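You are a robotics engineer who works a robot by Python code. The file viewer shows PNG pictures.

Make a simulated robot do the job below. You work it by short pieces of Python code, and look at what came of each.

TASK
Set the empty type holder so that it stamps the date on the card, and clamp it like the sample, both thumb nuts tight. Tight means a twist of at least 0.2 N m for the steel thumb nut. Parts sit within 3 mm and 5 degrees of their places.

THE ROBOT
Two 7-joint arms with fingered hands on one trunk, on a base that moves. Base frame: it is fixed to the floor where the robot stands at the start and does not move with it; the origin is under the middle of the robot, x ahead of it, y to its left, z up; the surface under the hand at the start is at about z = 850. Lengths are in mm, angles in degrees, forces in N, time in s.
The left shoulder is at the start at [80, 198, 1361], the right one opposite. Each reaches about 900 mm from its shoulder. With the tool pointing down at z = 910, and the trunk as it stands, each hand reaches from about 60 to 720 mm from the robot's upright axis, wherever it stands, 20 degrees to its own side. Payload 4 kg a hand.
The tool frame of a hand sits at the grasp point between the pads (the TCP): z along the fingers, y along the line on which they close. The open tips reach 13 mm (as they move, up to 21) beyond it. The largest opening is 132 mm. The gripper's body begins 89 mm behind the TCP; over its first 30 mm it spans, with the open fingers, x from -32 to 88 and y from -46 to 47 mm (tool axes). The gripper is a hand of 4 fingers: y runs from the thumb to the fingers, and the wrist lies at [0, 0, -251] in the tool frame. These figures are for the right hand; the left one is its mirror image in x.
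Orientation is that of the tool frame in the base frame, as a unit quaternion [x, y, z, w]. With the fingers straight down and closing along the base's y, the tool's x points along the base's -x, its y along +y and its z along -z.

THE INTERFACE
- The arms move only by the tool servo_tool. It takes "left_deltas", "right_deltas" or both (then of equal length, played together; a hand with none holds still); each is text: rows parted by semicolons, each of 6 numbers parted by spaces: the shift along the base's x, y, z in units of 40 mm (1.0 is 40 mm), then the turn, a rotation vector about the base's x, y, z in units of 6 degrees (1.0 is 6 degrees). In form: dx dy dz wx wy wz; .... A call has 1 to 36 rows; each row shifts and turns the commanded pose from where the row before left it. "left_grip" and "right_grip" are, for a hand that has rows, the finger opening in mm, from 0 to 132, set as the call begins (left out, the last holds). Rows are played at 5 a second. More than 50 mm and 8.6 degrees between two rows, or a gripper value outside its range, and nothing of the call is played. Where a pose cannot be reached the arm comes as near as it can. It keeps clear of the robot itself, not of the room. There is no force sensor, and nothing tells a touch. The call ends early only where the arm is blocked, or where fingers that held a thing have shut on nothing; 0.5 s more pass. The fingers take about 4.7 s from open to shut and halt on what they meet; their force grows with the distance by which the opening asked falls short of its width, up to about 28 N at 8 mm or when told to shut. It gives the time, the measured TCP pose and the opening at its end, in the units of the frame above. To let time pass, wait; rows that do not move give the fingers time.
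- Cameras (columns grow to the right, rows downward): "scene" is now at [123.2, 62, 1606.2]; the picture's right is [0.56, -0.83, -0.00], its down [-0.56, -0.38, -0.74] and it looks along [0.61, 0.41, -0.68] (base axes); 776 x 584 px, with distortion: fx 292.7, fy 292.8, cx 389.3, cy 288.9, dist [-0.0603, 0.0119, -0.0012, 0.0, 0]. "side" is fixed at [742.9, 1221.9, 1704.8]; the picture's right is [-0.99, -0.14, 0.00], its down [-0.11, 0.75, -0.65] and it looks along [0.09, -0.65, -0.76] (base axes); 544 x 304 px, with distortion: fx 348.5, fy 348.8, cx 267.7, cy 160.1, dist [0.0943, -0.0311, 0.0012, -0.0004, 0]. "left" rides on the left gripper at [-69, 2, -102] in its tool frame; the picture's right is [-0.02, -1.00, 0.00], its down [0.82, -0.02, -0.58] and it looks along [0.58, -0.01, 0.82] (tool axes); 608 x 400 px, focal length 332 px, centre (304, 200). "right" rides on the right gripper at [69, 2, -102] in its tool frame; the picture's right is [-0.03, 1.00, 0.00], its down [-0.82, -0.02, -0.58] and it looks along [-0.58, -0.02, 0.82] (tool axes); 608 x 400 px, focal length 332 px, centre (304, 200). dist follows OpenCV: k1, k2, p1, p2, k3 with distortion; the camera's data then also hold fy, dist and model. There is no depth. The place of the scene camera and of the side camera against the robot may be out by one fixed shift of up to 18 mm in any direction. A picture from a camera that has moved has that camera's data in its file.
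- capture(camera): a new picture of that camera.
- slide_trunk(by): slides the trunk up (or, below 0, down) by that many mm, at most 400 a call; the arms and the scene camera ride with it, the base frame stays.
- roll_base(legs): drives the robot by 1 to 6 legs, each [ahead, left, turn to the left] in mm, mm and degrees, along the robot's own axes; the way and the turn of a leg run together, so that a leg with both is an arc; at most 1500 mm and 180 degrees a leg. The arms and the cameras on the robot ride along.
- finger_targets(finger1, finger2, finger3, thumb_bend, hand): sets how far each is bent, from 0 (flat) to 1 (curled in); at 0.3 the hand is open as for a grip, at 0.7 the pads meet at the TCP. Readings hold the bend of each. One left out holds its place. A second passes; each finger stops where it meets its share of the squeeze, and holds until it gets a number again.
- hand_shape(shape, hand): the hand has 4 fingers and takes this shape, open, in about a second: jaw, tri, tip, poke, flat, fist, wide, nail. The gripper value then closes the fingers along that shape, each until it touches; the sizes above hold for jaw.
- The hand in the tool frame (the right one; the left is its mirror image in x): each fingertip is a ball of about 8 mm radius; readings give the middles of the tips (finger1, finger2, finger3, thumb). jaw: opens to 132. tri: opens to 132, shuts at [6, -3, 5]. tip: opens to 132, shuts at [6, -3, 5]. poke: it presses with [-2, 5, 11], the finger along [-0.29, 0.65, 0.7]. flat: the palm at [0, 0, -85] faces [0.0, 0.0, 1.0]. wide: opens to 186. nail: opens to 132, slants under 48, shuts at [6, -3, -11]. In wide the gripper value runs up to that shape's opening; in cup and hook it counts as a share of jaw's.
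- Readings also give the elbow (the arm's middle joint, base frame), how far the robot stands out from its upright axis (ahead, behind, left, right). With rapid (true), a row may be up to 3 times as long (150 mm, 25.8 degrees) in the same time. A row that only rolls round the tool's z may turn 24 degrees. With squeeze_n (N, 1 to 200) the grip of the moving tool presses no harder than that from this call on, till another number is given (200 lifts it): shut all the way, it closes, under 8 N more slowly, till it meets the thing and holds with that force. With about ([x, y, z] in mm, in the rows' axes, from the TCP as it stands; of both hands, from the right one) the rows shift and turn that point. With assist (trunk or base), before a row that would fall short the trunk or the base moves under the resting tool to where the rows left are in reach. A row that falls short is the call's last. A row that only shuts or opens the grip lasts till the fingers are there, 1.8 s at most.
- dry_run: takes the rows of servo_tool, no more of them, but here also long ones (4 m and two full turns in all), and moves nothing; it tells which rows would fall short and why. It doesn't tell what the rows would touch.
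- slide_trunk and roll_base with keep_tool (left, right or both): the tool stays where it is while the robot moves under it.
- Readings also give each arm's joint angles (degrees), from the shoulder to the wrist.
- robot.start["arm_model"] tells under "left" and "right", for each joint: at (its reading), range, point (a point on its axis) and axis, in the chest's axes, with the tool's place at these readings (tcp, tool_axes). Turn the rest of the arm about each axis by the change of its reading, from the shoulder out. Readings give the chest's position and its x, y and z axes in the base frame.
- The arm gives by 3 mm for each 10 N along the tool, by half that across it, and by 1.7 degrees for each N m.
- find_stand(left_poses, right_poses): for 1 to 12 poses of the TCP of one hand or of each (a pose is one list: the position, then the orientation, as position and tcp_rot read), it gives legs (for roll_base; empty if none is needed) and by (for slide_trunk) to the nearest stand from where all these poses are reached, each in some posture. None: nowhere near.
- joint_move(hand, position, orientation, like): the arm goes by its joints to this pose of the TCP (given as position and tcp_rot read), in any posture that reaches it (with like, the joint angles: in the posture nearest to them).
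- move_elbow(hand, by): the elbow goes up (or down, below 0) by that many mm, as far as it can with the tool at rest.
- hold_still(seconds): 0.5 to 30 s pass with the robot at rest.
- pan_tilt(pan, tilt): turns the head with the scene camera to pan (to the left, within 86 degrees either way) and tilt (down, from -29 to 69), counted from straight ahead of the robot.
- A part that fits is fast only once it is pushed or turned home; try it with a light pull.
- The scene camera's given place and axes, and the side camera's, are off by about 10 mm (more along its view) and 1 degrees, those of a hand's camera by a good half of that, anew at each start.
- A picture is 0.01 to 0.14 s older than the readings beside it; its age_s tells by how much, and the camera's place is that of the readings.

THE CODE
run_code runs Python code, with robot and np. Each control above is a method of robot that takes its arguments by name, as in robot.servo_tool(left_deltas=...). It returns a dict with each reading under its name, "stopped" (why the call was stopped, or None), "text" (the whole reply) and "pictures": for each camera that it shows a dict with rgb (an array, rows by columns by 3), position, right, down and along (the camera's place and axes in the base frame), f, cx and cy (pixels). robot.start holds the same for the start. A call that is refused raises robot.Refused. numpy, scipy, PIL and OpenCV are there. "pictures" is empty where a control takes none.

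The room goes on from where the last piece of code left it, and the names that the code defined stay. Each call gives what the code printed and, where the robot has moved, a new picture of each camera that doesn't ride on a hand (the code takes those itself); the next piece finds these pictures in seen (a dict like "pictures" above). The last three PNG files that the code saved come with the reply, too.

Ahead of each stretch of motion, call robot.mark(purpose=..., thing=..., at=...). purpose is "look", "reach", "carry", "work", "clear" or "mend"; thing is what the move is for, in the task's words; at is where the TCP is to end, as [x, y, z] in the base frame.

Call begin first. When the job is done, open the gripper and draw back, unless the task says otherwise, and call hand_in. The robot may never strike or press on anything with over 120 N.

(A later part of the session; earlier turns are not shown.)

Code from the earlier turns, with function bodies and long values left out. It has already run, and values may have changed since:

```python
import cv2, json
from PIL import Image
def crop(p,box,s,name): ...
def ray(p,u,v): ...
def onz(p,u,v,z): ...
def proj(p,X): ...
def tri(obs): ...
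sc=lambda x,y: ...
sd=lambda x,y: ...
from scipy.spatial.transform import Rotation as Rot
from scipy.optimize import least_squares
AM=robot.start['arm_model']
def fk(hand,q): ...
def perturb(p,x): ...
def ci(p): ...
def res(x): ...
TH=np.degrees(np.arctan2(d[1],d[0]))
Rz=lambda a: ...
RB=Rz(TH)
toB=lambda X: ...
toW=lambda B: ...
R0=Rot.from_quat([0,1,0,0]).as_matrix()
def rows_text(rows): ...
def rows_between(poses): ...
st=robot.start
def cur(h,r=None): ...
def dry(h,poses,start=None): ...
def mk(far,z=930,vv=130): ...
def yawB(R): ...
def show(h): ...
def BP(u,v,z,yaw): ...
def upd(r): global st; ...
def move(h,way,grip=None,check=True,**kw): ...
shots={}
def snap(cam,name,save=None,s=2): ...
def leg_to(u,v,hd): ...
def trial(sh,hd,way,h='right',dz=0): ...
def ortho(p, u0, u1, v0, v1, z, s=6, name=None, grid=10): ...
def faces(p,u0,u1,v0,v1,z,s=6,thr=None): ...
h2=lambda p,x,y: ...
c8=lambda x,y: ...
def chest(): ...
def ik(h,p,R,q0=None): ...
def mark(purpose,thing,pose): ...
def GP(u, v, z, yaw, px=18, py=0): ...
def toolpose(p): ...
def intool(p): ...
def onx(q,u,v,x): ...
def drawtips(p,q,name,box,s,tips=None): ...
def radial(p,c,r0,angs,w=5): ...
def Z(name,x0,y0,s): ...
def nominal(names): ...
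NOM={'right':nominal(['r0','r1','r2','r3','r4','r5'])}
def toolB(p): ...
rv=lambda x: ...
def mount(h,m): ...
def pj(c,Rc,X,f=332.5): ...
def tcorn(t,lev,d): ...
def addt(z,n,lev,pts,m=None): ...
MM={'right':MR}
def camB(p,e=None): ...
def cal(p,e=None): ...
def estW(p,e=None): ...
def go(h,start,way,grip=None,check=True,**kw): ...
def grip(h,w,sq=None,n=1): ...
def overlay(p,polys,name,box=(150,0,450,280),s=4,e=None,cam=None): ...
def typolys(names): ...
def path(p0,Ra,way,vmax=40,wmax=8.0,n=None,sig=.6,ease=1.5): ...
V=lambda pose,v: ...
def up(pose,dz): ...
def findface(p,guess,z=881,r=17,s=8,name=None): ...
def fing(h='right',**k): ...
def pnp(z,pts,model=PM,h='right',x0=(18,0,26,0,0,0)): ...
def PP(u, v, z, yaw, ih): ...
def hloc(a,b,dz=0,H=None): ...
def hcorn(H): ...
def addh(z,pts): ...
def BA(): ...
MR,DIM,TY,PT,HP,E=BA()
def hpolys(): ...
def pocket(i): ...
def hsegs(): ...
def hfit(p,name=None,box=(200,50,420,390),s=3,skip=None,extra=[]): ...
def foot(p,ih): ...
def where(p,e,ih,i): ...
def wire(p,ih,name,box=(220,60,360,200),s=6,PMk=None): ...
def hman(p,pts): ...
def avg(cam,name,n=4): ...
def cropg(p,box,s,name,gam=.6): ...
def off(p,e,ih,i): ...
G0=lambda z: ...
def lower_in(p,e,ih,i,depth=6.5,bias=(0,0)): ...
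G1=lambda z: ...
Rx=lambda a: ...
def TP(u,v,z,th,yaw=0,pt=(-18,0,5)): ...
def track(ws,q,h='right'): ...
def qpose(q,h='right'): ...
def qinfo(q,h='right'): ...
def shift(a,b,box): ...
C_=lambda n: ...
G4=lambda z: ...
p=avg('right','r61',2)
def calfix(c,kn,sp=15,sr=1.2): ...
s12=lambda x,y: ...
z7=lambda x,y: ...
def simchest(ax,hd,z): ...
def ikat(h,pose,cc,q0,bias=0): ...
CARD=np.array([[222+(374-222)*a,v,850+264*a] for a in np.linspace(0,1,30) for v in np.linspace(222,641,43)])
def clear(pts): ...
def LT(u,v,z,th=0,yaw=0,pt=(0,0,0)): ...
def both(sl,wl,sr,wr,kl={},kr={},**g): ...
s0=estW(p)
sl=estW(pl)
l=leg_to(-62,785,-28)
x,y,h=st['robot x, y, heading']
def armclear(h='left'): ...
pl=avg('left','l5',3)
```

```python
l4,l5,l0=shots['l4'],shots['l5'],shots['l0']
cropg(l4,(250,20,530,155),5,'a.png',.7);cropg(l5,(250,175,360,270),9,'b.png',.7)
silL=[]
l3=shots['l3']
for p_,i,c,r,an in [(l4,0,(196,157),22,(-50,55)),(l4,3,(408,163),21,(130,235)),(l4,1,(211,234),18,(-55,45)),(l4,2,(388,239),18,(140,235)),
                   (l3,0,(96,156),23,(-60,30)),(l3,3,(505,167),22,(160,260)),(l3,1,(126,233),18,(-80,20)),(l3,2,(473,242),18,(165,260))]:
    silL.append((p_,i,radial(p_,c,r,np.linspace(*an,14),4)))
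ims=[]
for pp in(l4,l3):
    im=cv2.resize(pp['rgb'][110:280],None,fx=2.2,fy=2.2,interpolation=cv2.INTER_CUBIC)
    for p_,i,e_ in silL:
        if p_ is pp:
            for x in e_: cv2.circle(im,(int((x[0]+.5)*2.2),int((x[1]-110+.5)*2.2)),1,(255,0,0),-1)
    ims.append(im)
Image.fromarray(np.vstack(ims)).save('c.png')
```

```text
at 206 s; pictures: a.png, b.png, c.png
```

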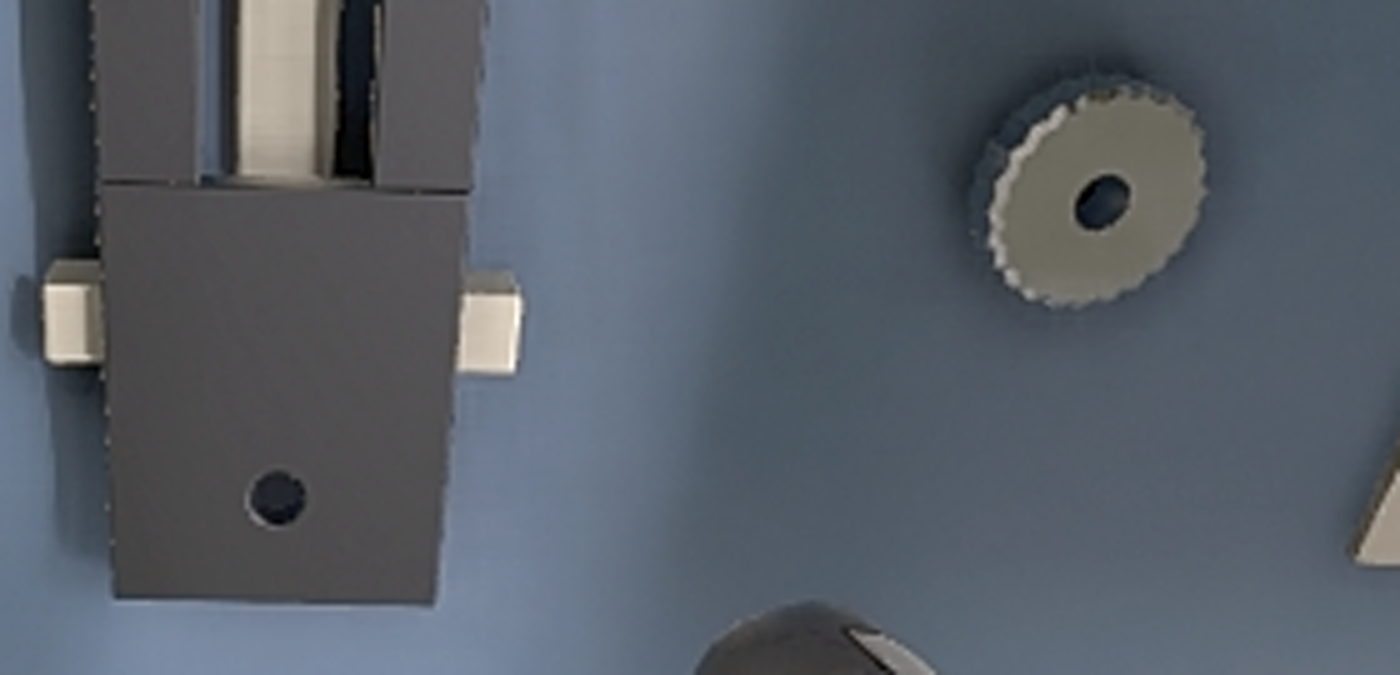

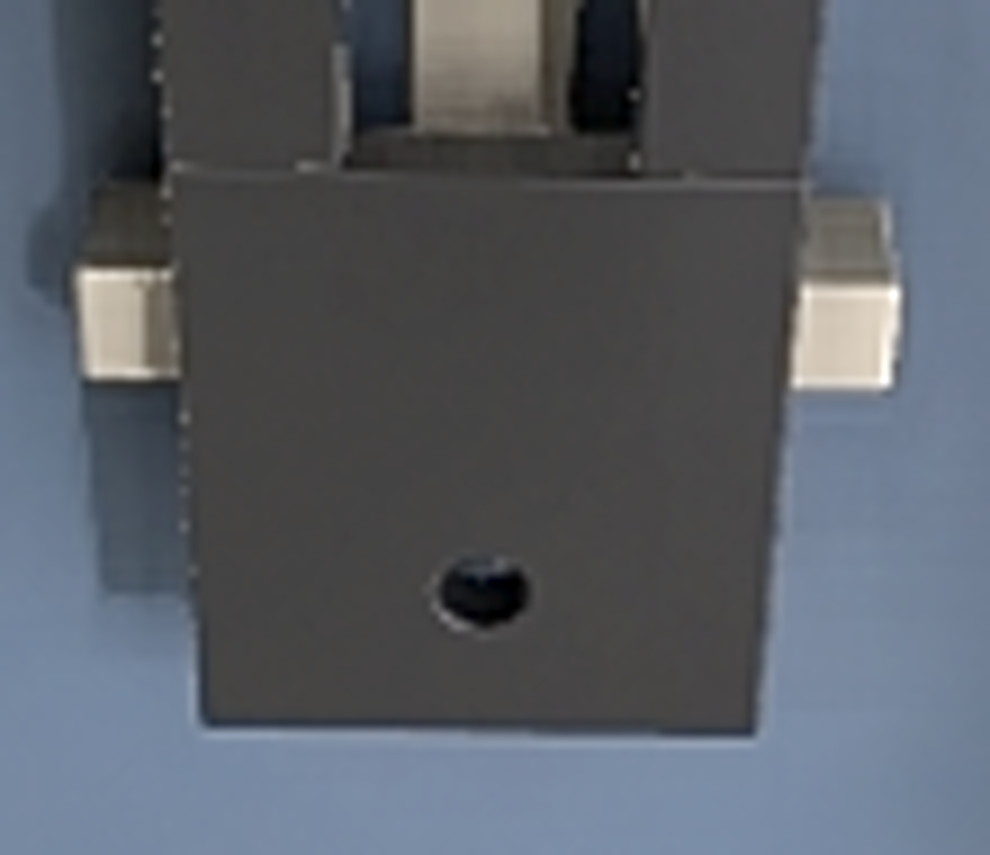

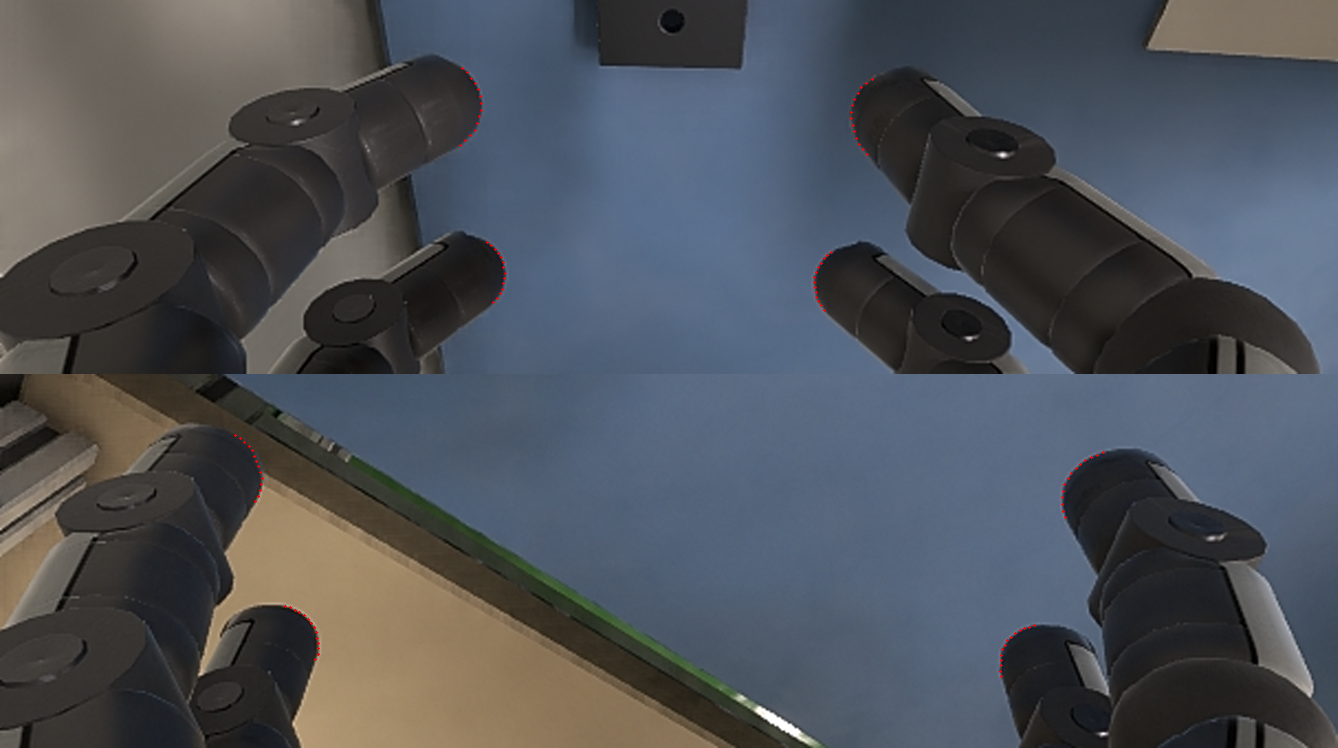

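```python
# frame points: origin at the left hole on the top face; a toward +u, b toward +v
def fpts(F):
    W,w,dw,de=F[4:8];L={'h':(0,0),'eb':(W/2,de),'ef':(-W/2,de),'sb':(W/2,-dw),'sf':(-W/2,-dw),'wb':(w/2,-dw),'wf':(-w/2,-dw)}
    return {k:F[:3]+Rz(F[3])@np.array([*v,0]) for k,v in L.items()}
FR=np.array([569,633,868,1.3,44,22,36,15.])
fobs=[];z=Z('l4',250,20,5)
for k_,b in dict(h=(276,499),eb=(112,599),ef=(437,607),sb=(99,183),sf=(472,193),wb=(200,185),wf=(374,189)).items(): fobs.append((k_,*z(*b)))
lobs=[('nut2',*z(1103,202)),('foot',*z(1351,562))];z=Z('l5',250,175,9)
for k_,b in dict(h=(481,593),eb=(198,727),ef=(759,740),sb=(166,167),sf=(809,186),wb=(346,171),wf=(638,181)).items(): fobs.append((k_,*z(*b)))
LP={'nut2':(np.array([471.4,592.7,857.6]),np.array([2,2,.8])),'foot':(np.array([416.7,639.6,851.5]),np.array([2,2,.8]))}
eobs=[('l5',258.0,0,1),('l5',357.0,0,-1)]
def BAL():
    names=sorted({o[1] for o in fobs+lobs});TB={n:toolB(shots[n]) for n in names};pn=list(LP)
    x0=np.concatenate([MM['left'],FR,np.ravel([LP[k][0] for k in pn]),np.zeros(6*len(names)+3*len(silL))]);b=14+3*len(pn);c=b+6*len(names)
    def f(x,parts=False):
        mt,mR=mount('left',x[:6]);cam={};r0=list(x[:3]/6)+list(x[3:6]/.6);F=x[6:14]
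        for i,n in enumerate(names):
            e=x[b+6*i:b+6*i+6];t,R=TB[n];R=rv(e[3:])@R;cam[n]=(t+e[:3]+R@mt,R@mR);r0+=list(e[:3]/.7)+list(e[3:]/.08)
        X=fpts(F)
        for i,k in enumerate(pn): X[k]=x[14+3*i:17+3*i];r0+=list((X[k]-LP[k][0])/LP[k][1])
        r1=list(np.ravel([(pj(*cam[s],X[k])[0]-[u,v])/.4 for k,s,u,v in fobs+lobs]))
        for s,u,v,sg in eobs:
            cc,Rc=cam[s];d=Rc@np.array([(u-303.5)/332.5,(v-199.5)/332.5,1]);Y=cc+d*(F[2]-cc[2])/d[2];r1.append((((Y-F[:3])@Rz(F[3]))[0]-sg*F[4]/2)/.3)
        r3=[]
        for j,(p,i,e) in enumerate(silL):
            tp=np.array(p['st']['left_fingertips'][i]);tp=np.array([18*np.sign(tp[0]),(74 if abs(tp[1])>60 else 38.3)*np.sign(tp[1]),5])+x[c+3*j:c+3*j+3]
            dd=np.c_[(e-[303.5,199.5])/332.5,np.ones(len(e))]@mR.T;dd/=np.linalg.norm(dd,axis=1)[:,None]
            r3+=list((np.linalg.norm(np.cross(dd,tp-mt),axis=1)-8)/.5)+list(x[c+3*j:c+3*j+3]/.4)
        if parts: return [np.sqrt(np.mean(np.square(r))) for r in(r0,r1,r3)]
        return np.concatenate([r0,r1,r3])
    s=least_squares(f,x0,loss='soft_l1',f_scale=2);x=s.x;sd_=np.sqrt(np.diag(np.linalg.inv(s.jac.T@s.jac)))
    print('rms',np.round(f(x,True),2).tolist(),'mount',np.round(x[:6],2).tolist(),sd_[:6],'frame',np.round(x[6:14],2).tolist(),sd_[6:14],{k:x[14+3*i:17+3*i] for i,k in enumerate(pn)})
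    E={n:x[b+6*i:b+6*i+6] for i,n in enumerate(names)}
    for n in E:print(n,np.round(E[n],2).tolist())
    return x[:6],x[6:14],E
MM['left'],FR,EL=BAL()
c=cal(l5,EL['l5']);o,d=ray(c,*z(481,134)[1:]);ob=toB(o);db=d@RB;print('window wall bottom',ob+db*(FR[1]-FR[6]-ob[1])/db[1])
c4=cal(l4,EL['l4']);z4=Z('l4',250,20,5);print('hole dia',np.linalg.norm(onz(c4,*z4(245,499)[1:],FR[2])-onz(c4,*z4(307,499)[1:],FR[2])),'nut dia',np.linalg.norm(onz(c4,*z4(990,205)[1:],858)-onz(c4,*z4(1209,200)[1:],858)),'nut hole',np.linalg.norm(onz(c4,*z4(1075,203)[1:],858)-onz(c4,*z4(1131,202)[1:],858)))
print('sample foot corner',toB(onz(*h2(c,849,31),850)),'plate corner',[toB(onz(*h2(c,1002,178),h)) for h in(920,930,940)])
print('stud dia',np.linalg.norm(onz(C_('r57'),849/1.5,47/1.5,895.5)-onz(C_('r57'),878/1.5,47/1.5,895.5)),np.linalg.norm(onz(C_('r57'),835/1.5,21/1.5,888)-onz(C_('r57'),829/1.5,58/1.5,888)))
```

```text
rms [0.51, 0.51, 0.3] mount [-5.75, -2.69, 1.94, -0.6, -0.38, -0.03] [0.7 0.8 0.6 0.3 0.3 0.2] frame [568.43, 631.33, 870.33, 1.52, 43.05, 19.83, 37.41, 14.44] [0.6 1.5 2.4 0.2 0.6 0.4 0.5 0.3] {'nut2': array([469.6, 593. , 857.7]), 'foot': array([415.5, 639.8, 851.6])}
l4 [0.81, 0.07, -0.48, -0.0, -0.02, 0.01]
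l5 [-0.37, -0.13, 0.25, 0.0, -0.01, -0.0]
window wall bottom [570.  593.9 865.3]
hole dia 7.935648398364823 nut dia 26.430420017963783 nut hole 6.766490332032822
sample foot corner [514.4 498.6 850. ] plate corner [array([504.2, 513.3, 920. ]), array([510.1, 510.6, 930. ]), array([515.9, 508. , 940. ])]
stud dia 5.047504300158344 6.354425343244521
at 206 s; pictures: none, as the robot has not moved
```

```python
print(EL.keys(),EL['l5'],FR)
print({k:v for k,v in st.items() if k not in('pictures','text')})
a=snap('scene','s_now');b=snap('side','d_now');c=snap('left','l_now')
```

```text
dict_keys(['l4', 'l5']) [-0.4 -0.1  0.3  0.  -0.  -0. ] [568.4 631.3 870.3   1.5  43.1  19.8  37.4  14.4]
{'stopped': None, 'clock': 205.5, 'left_position': [1005.3, 827.7, 936.9], 'left_tcp_rot': [0.617, 0.787, 0.0, 0.001], 'left_gripper_width': 60.2, 'left_shape': 'jaw', 'left_bend': [0.52, 0.52, 0.52, 0.52], 'left_fingertips': [[-17.8, 38.1, 5.3], [17.6, 38.4, 5.1], [17.8, -38.4, 5.8], [-17.7, -39.2, 5.3]], 'left_joint angles': [-10.6, 45.3, 27.8, 18.3, 36.2, -111.1, 75.2], 'left_elbow': [725.5, 961.3, 1217.8], 'right_position': [673.1, 497.7, 954.3], 'right_tcp_rot': [0.793, 0.609, -0.002, 0.001], 'right_gripper_width': 32.0, 'right_shape': 'tip', 'right_bend': [0.6, 0.6, 0.61, 0.6], 'right_fingertips': [[18.2, 23.7, 4.4], [-18.2, 23.8, 4.5], [-18.1, -23.7, 4.7], [17.8, -24.2, 5.0]], 'right_joint angles': [18.8, -29.7, 81.4, 59.9, 57.6, -145.1, 39.3], 'right_elbow': [420.4, 663.7, 1127.6], "left joints allow a turn about the tool's z of": [250.0, -100.0], 'trunk travel left (down, up)': [-763.0, 77.0], 'robot x, y, heading': [332.7, 910.5, -14.6], 'stands out': [744.0, 275.0, 276.0, 378.0], 'chest position': [338.5, 912.4, 1349.4], 'chest axes': [[0.9674, -0.2532, -0.0028], [0.2532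, 0.9674, 0.0007], [0.0026, -0.0014, 1.0]], 'head pan, tilt': [0.1, 58.0]}
at 206 s; pictures: none, as the robot has not moved
```

```python
a=snap('scene','s_now','a.png');b=snap('side','d_now','b.png');c=snap('left','l_now','c.png')
```

```text
at 206 s; pictures: a.png, b.png, c.png
```

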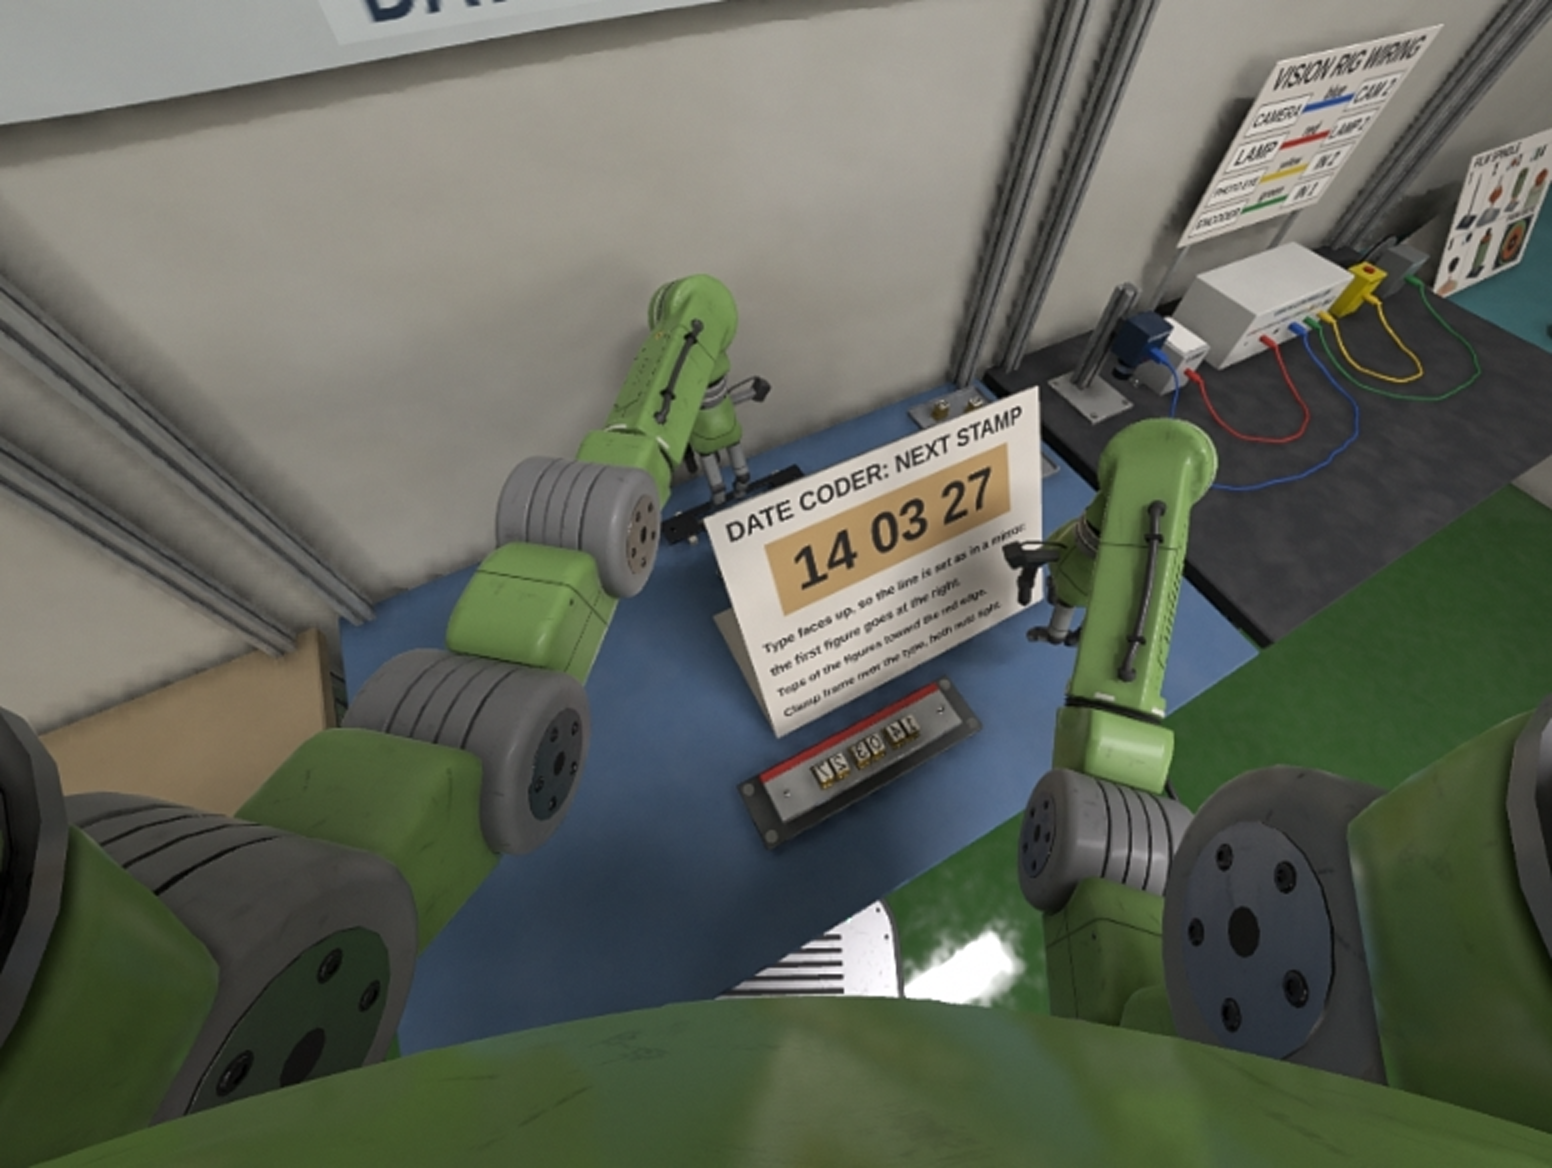

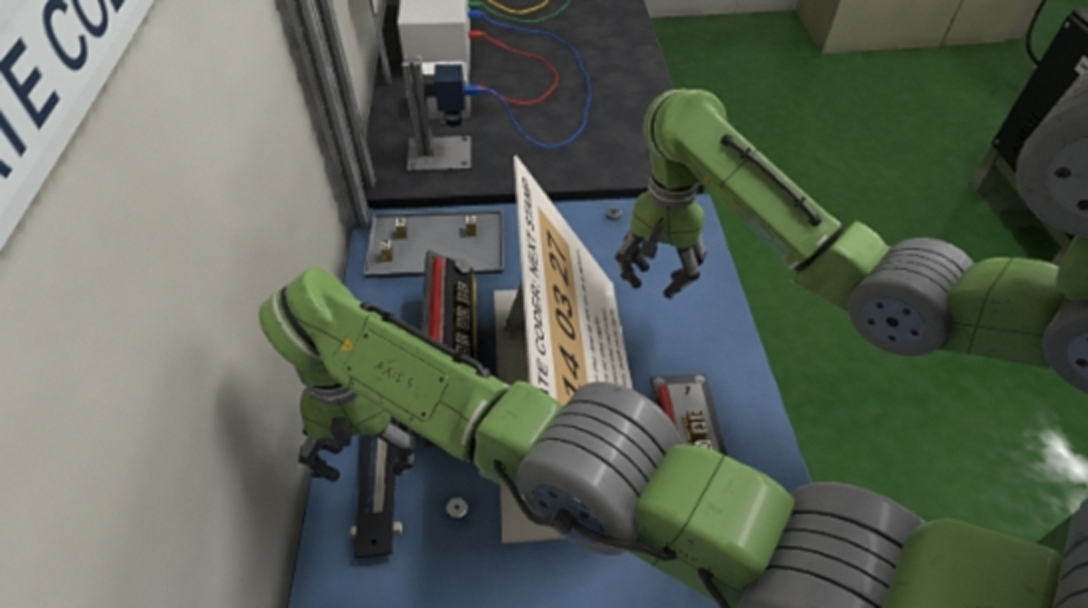

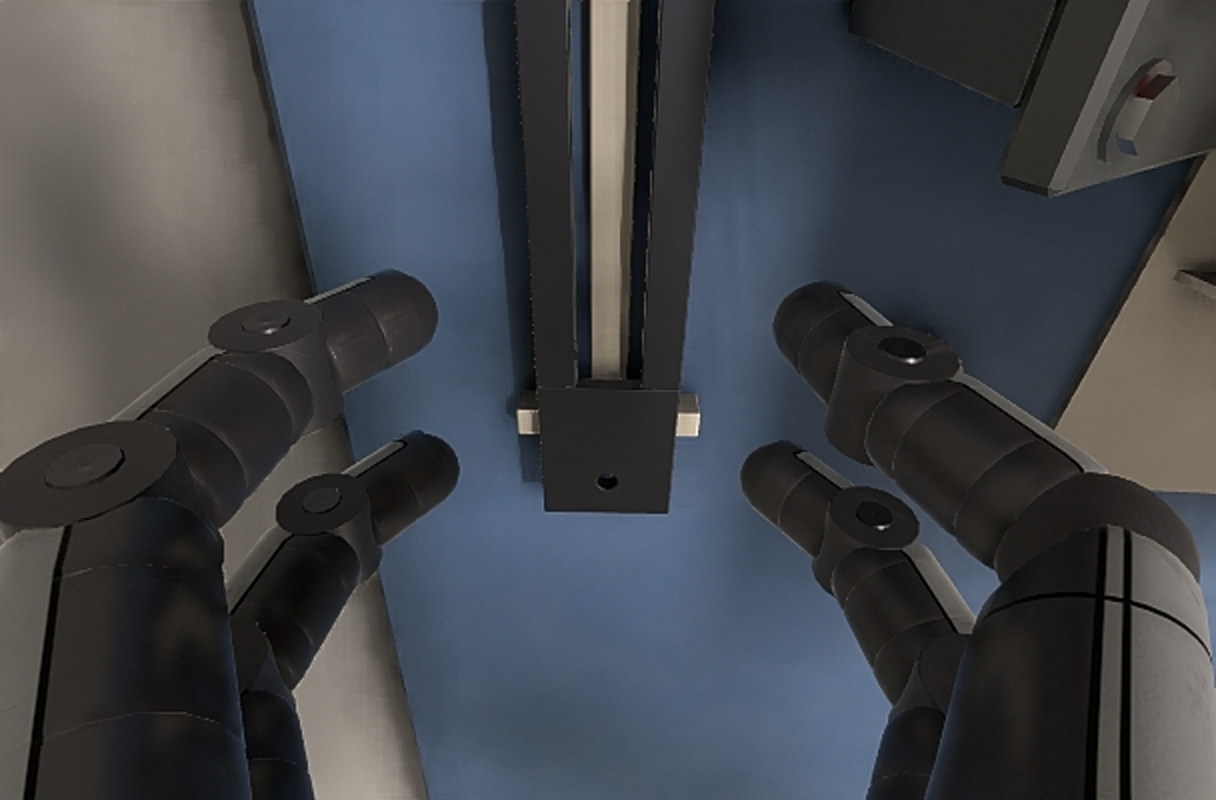

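```python
print(fobs[-8:]); print(lobs[-5:]); print(eobs[-5:])
pl=shots['l5'];s0=estW(pl,EL['l5'])
mark('reach','clamp frame',LT(570.4,556,872.5,0,1.5))
go('left',s0,[V(LT(570.4,556,915,0,1.5),9),V(LT(570.4,556,888,0,1.5),5)])
armclear()
pl=avg('left','l6');crop(pl,(0,0,608,400),2,'a.png')
F=fpts(FR);overlay(pl,[(np.array([F[k] for k in('sb','eb','ef','sf')]),(0,255,0)),(np.array([F['wb'],F['wf']]),(255,0,0)),(F['h']+4*np.array([[np.cos(t),np.sin(t),0] for t in np.linspace(0,6.28,20)]),(255,0,0))],'b.png',(220,200,400,360),6)
```

```text
[('wf', 'l4', 324.4, 57.4), ('h', 'l5', 303.0, 240.44444444444446), ('eb', 'l5', 271.55555555555554, 255.33333333333331), ('ef', 'l5', 333.8888888888889, 256.77777777777777), ('sb', 'l5', 268.0, 193.11111111111111), ('sf', 'l5', 339.44444444444446, 195.22222222222223), ('wb', 'l5', 288.0, 193.55555555555554), ('wf', 'l5', 320.44444444444446, 194.66666666666666)]
[('nut2', 'l4', 470.2, 60.0), ('foot', 'l4', 519.8, 132.0)]
[('l5', 258.0, 0, 1), ('l5', 357.0, 0, -1)]
rows 10 left B [571.5 557.2 887.7] yaw -88.4 z-axis [0.0, 0.0, -1.0] w 60.2 q [-10.7, 49.3, 17.3, 17.8, 31.5, -101.4, 71.2] t 208.4 stop None
forearm axis to card 71 [35.8 40.1 46.7] chest z 1350
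at 208 s; pictures: scene, side, a.png, b.png
```

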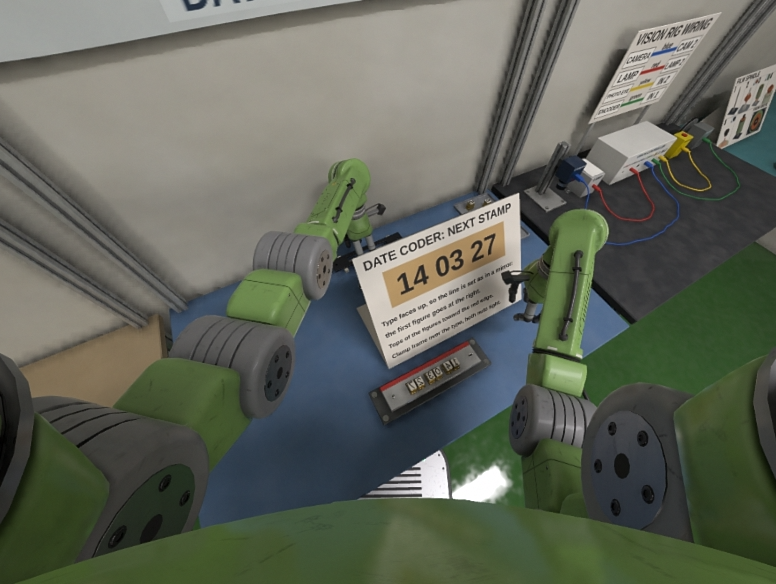

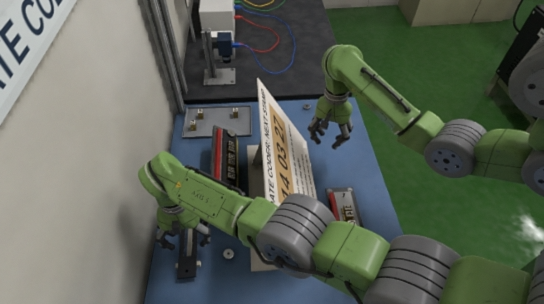

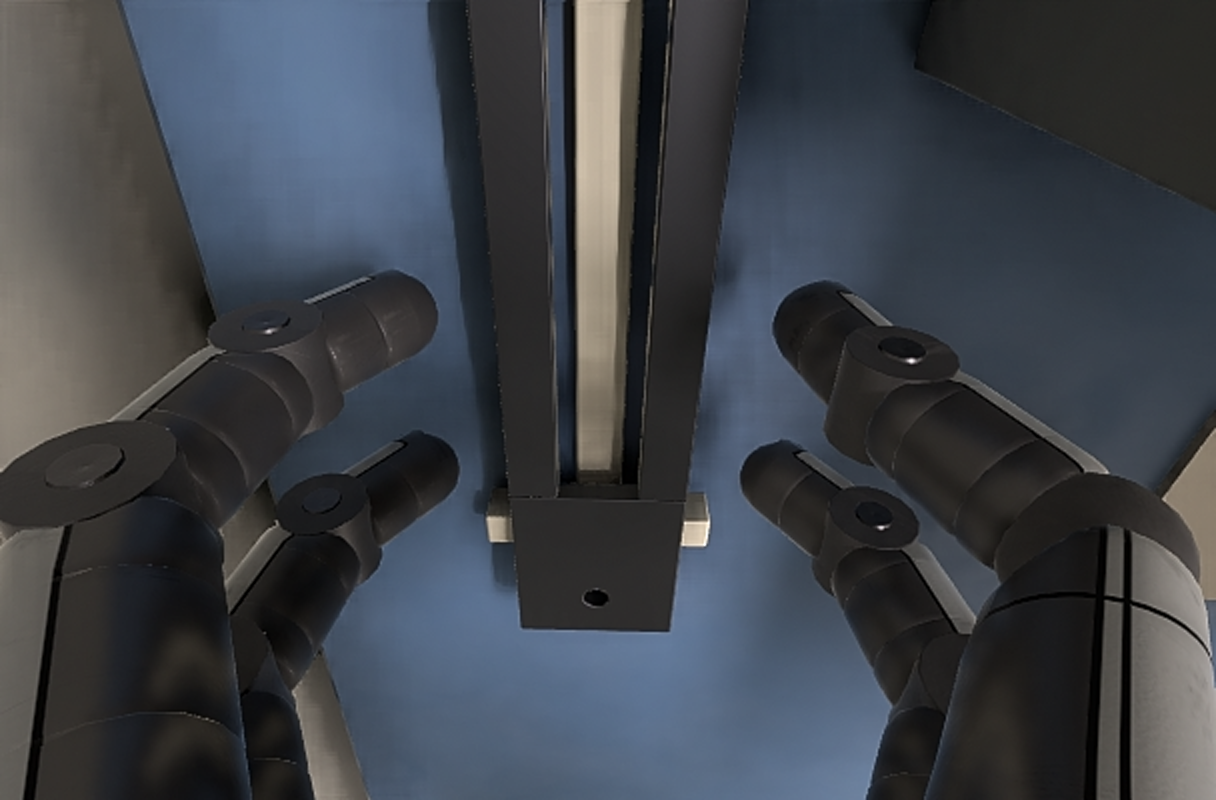

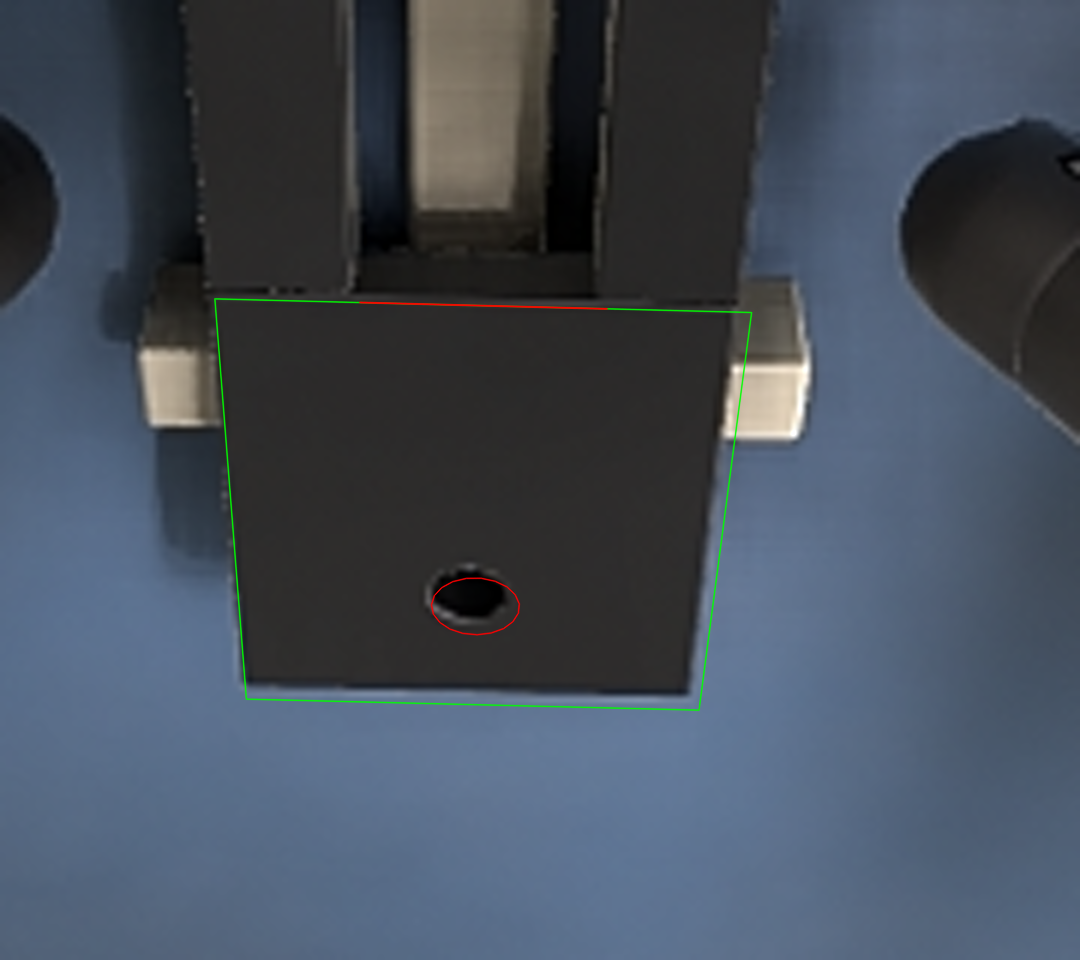

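```python
z=Z('l6',220,200,6)
for k,xy in dict(h=(469,594),eb=(244,683),ef=(689,693),sb=(210,290),sf=(738,302),wb=(356,293),wf=(597,299)).items(): fobs.append((k,*z(*xy)))
eobs+=[('l6',233.0,0,1),('l6',373.5,0,-1)]
m_,F_,E_=BAL()
cropg(pl,(240,220,360,330),9,'a.png',.5)
cropg(pl,(220,0,390,120),6,'b.png',.5)
```

```text
rms [0.58, 0.54, 0.31] mount [-6.41, -2.66, 2.41, -0.61, -0.03, -0.06] [0.5 0.7 0.5 0.2 0.2 0.2] frame [568.54, 632.99, 868.57, 1.65, 43.3, 19.87, 37.84, 14.49] [0.5 1.3 1.6 0.2 0.4 0.3 0.4 0.3] {'nut2': array([469.9, 593.8, 857.7]), 'foot': array([415.7, 640.6, 851.7])}
l4 [0.97, 0.39, -0.59, 0.0, -0.03, 0.03]
l5 [-0.1, -0.19, -0.38, -0.02, -0.02, 0.03]
l6 [-0.43, -0.47, 0.77, 0.03, 0.01, -0.04]
at 208 s; pictures: a.png, b.png
```

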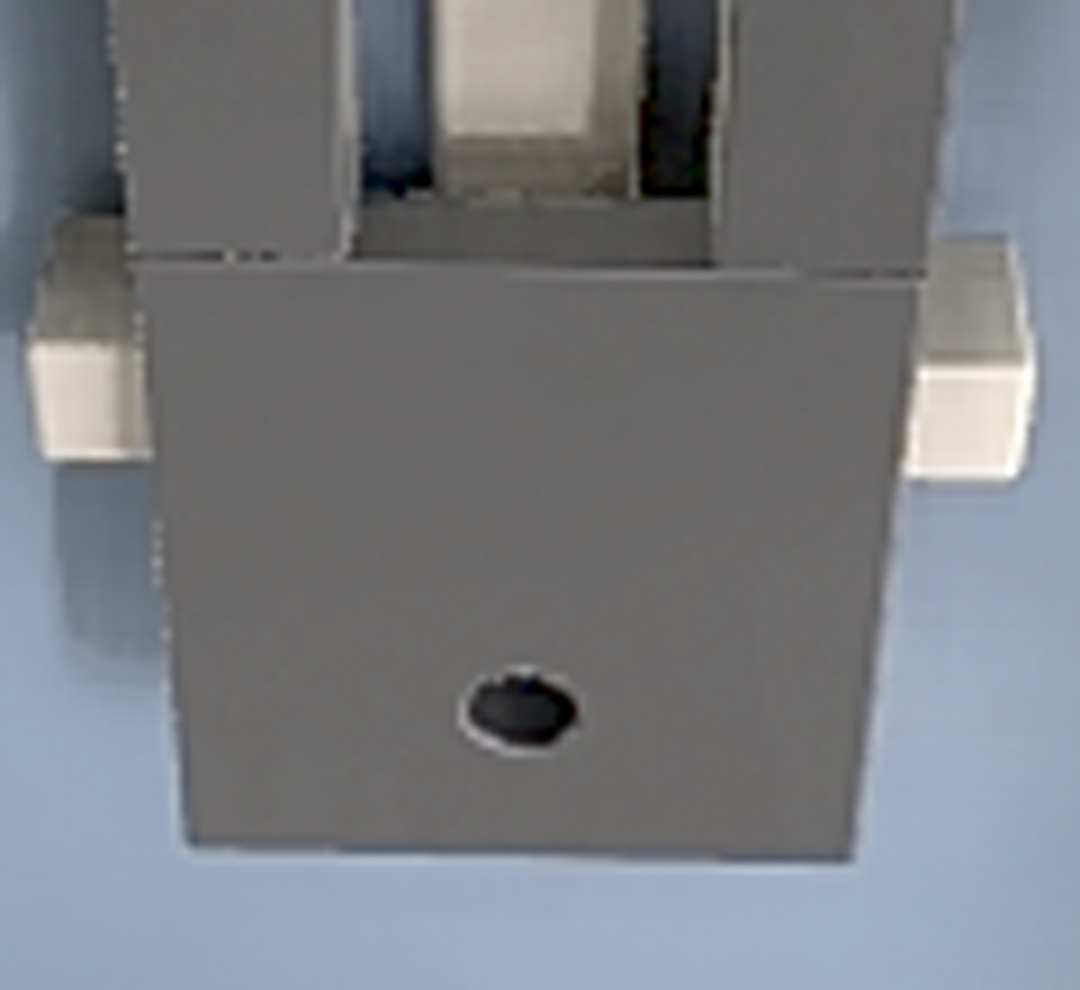

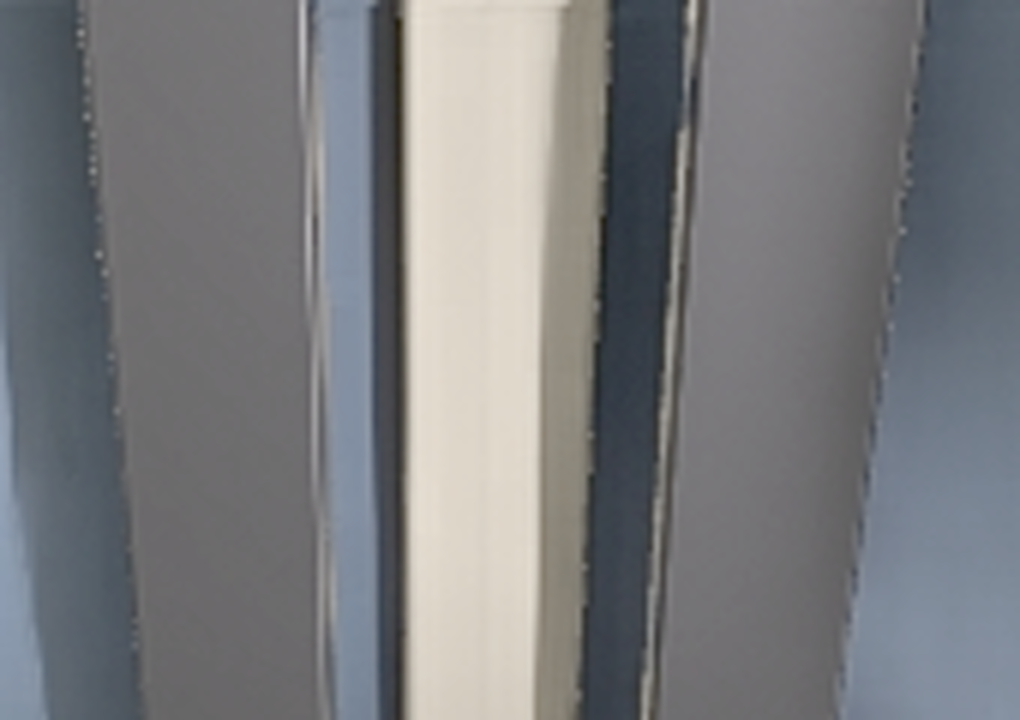

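```python
cropg(shots['l5'],(245,175,365,265),9,'a.png',.5)
cropg(shots['l4'],(255,35,375,125),9,'b.png',.5)
print(LP)
cc=cal(pl,E_['l6']);z9=Z('l6',240,220,9)
top=toB(onz(cc,*z9(530,265)[1:],868.57));print(top)
for zz in (864.5,863.5,862.5,861.5,860.5): print(zz,toB(onz(cc,*z9(530,198)[1:],zz)))
```

```text
{'nut2': (array([471.4, 592.7, 857.6]), array([2. , 2. , 0.8])), 'foot': (array([416.7, 639.6, 851.5]), array([2. , 2. , 0.8]))}
[569.8 595.  868.6]
864.5 [569.9 593.8 864.5]
863.5 [569.9 594.7 863.5]
862.5 [569.9 595.6 862.5]
861.5 [569.9 596.5 861.5]
860.5 [569.9 597.4 860.5]
at 208 s; pictures: a.png, b.png
```

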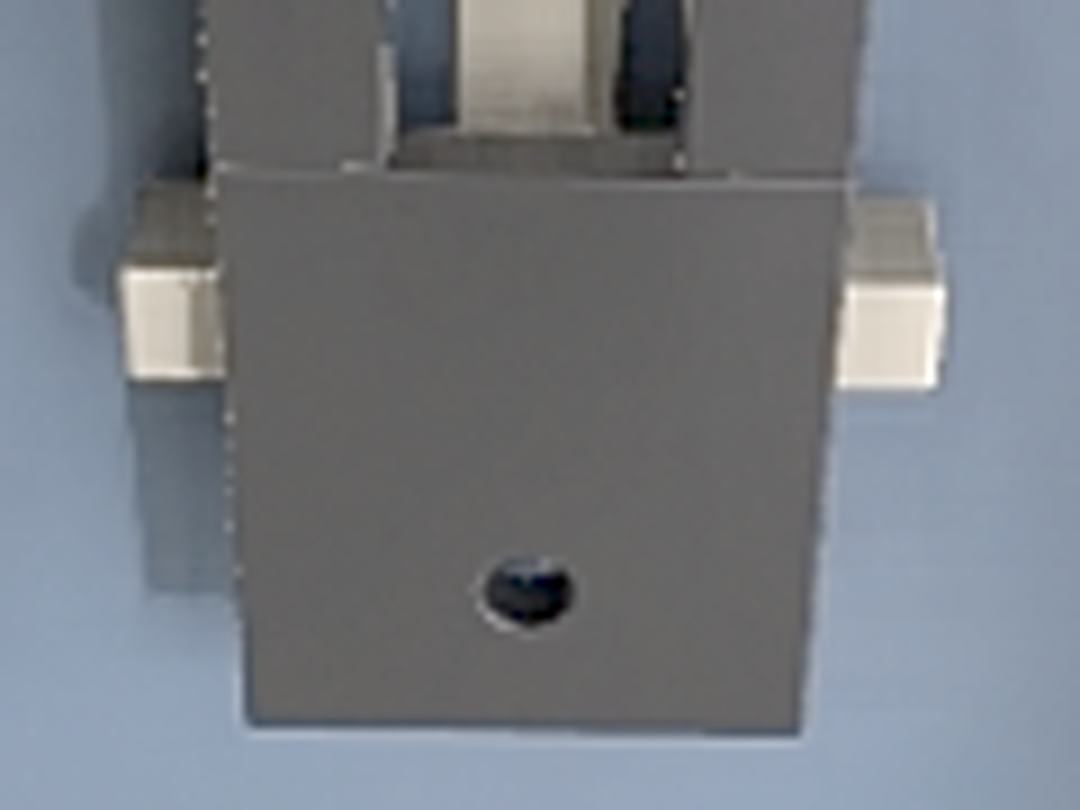

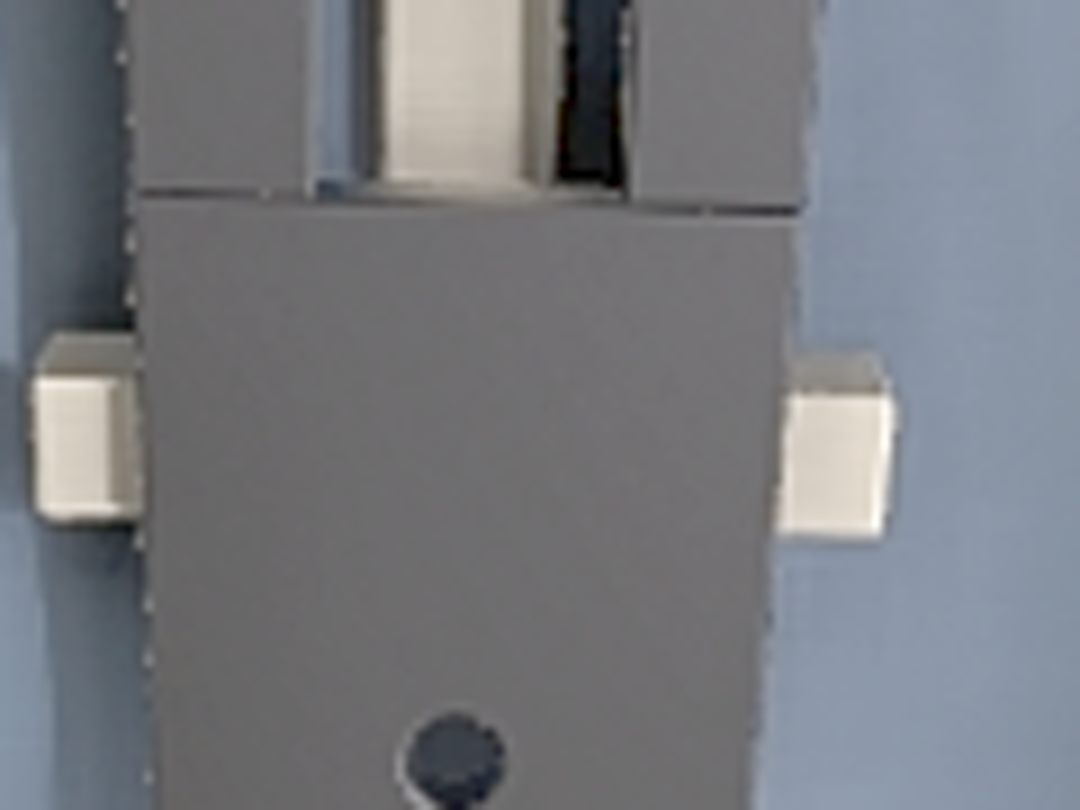

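```python
z5=Z('l5',245,175,9);z4=Z('l4',255,35,9);z6=Z('l6',240,220,9)
new={'ubb':[z4(60,331),z5(145,181),z6(66,214)],'ubf':[z4(877,355),z5(930,199),z6(1010,238)],
     'utb':[z4(32,373),z5(119,265),z6(28,341)],'utf':[z4(895,394),z5(946,283),z6(1034,362)],
     'utb2':[z4(40,519),z5(129,379),z6(44,460)],'utf2':[z4(883,537),z5(937,389),z6(1020,479)]}
lobs0=list(lobs);LP0=dict(LP)
for k,o in new.items():
    X,r=tri([(cal(shots[n],E_[n]),u,v) for n,u,v in o]);print(k,toB(X),r)
    X=toB(X)
    if k[1]=='b': X[2]=849.5;LP[k]=(X,np.array([20,20,.5]))
    else: LP[k]=(X,np.array([20,20,20.]))
    lobs+=[(k,*x) for x in o]
m_,F_,E_=BAL()
```

```text
ubb [598.2 608.2 851.7] [0.1, 0.3, 0.2]
ubf [539.9 606.8 851.7] [0.1, 0.2, 0.3]
utb [598.9 608.3 862.5] [0.1, 0.3, 0.3]
utf [539.8 606.6 862.5] [0.0, 0.1, 0.2]
utb2 [598.5 618.3 862.6] [0.1, 0.2, 0.2]
utf2 [539.2 616.4 862.5] [0.1, 0.2, 0.2]
rms [0.52, 0.45, 0.31] mount [-6.33, -2.64, 2.43, -0.61, -0.06, -0.07] [0.5 0.7 0.5 0.2 0.2 0.2] frame [568.51, 634.08, 866.92, 1.66, 43.7, 20.05, 38.17, 14.62] [0.5 0.8 0.5 0.2 0.2 0.2 0.3 0.3] {'nut2': array([469.9, 594.2, 857.8]), 'foot': array([415.6, 641. , 851.7]), 'ubb': array([598.5, 609.9, 849.6]), 'ubf': array([539.5, 608.4, 849.6]), 'utb': array([599.1, 609.9, 860.7]), 'utf': array([539.4, 608.1, 860.6]), 'utb2': array([598.7, 619.9, 860.9]), 'utf2': array([538.9, 617.9, 860.7])}
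l4 [0.95, 0.76, -0.39, 0.01, -0.03, 0.03]
l5 [-0.08, -0.18, -0.68, -0.02, -0.02, 0.04]
l6 [-0.41, -1.02, 0.51, 0.01, 0.01, -0.05]
at 208 s; pictures: none, as the robot has not moved
```

```python
MM['left'],FR,EL=m_,F_,E_
c,C=chest()
def fc(ws,q=None,h='left'):
    q=st[h+'_joint angles'] if q is None else q;c,C=chest()
    for w in ws:
        q,r=ik(h,w[0],w[1],q);pts=toB(fk(h,q)[2]@C.T+c);a=clear(pts);print(toB(w[0]),q,'res %.1f'%r,'card %.0f'%a[0],a[1],'elbow',pts[3])
    return q
uc=FR[0]+np.tan(np.radians(FR[3]))*(FR[1]-556);print(uc)
fc([LT(uc,556,869.5,0,1.66),LT(uc,556,890,0,1.66),LT(uc,640,930,0,1.66),LT(540,800,940,0,0),LT(400,830,940,0,0),LT(250,830,940,0,0),LT(160,780,940,0,0),LT(154.7,700,930,0,0),LT(154.7,592,920,0,-.7),LT(154.7,592,890,0,-.7)])
print(toB(fk('left',st['left_joint angles'])[2]@C.T+c))
print(HP); print(list(shots))
crop(seen['side'],(200,130,380,290),6,'a.png');crop(seen['scene'],(250,170,420,320),6,'b.png')
```

```text
570.7750462059811
[570.8 556.  869.5] [-10.6  56.8   9.2  11.6  27.7 -92.6  67.3] res 0.0 card 75 [41.4 36.7 50.7] elbow [ 342.3  734.7 1222.1]
[570.8 556.  890. ] [-10.6  51.3  16.3  15.5  30.8 -99.9  70.5] res 0.0 card 76 [38.8 38.7 51.9] elbow [ 335.7  739.9 1214.1]
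[570.8 640.  930. ] [  -3.7   27.3   37.4   35.8   44.  -125.1   76.8] res 0.0 card 107 [44.7 91.1 34.6] elbow [ 308.5  798.7 1161.5]
[540. 800. 940.] [  11.6    0.1   55.8   54.7   56.6 -143.4   72.4] res 0.0 card 201 [ 41.5 194.5  28.7] elbow [ 253.1  881.6 1117.8]
[400. 830. 940.] [   9.9  -39.5   75.1   77.5   61.1 -149.    78.6] res 0.0 card 206 [ 26.1 188.9  77.4] elbow [ 119.   919.  1104.8]
[250. 830. 940.] [  -4.8  -66.    65.4  112.    58.  -145.2   90.2] res 0.0 card 239 [-123.9  188.9   77.4] elbow [  -1.1  988.8 1113.4]
[160. 780. 940.] [ -39.8  -66.    58.7  119.4   58.9 -146.3  126.2] res 0.0 card 264 [-192.9  138.9  113.8] elbow [  45.9 1053.6 1110.7]
[154.7 700.  930. ] [ -48.7  -65.5   81.8   90.2   50.7 -135.4  126.9] res 0.0 card 231 [-193.    58.9  112.9] elbow [  82.6  994.  1129.4]
[154.7 592.  920. ] [ -53.1  -34.4   73.2   70.9   55.  -141.3  134.9] res 0.0 card 217 [-187.1   10.3  108.8] elbow [ 105.8  887.5 1103. ]
[154.7 592.  890. ] [ -53.1  -33.7   69.3   69.9   49.4 -133.6  129.3] res 0.0 card 204 [-177.3    0.8  100.2] elbow [ 105.1  891.6 1094.7]
[[  99.4  924.6 1450. ]
 [  99.5  924.8 1350. ]
 [ 199.5  846.2 1240.4]
 [ 332.   742.1 1206.6]
 [ 405.6  684.4 1161.2]
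 [ 568.   556.7 1140.8]
 [ 568.2  556.6 1070.8]]
[154.3 563.8 877.4  -0.7  47.7  38.   28.5]
['r0', 'l0', 'r1', 's1', 'r2', 's2', 'd2', 'r3', 'r4', 's4', 'd4', 'r5', 'r6', 'r7', 'r8', 'r9', 'r10', 'r11', 'r12', 'r13', 'r14', 'r15', 'r16', 'r17', 's17', 'r18', 'r19', 'r20', 'r21', 'r22', 'r23', 'r24', 'r25', 'r26', 'r27', 'r28', 'r29', 'r30', 'r31', 'r32', 'r33', 'r34', 'r35', 'r36', 'r37', 'r38', 'r39', 'r40', 'r41', 'r42', 'r43', 'r44', 'r45', 'r46', 'r47', 'r48', 'r49', 'r50', 'r51', 'r52', 'r53', 'r54', 'r55', 'r56', 'r57', 'r58', 'r59', 'r60', 'r61', 'd61', 'l1', 's62', 'l2', 'r62', 'l3', 'l4', 'l5', 's_now', 'd_now', 'l_now', 'l6']
at 208 s; pictures: a.png, b.png
```

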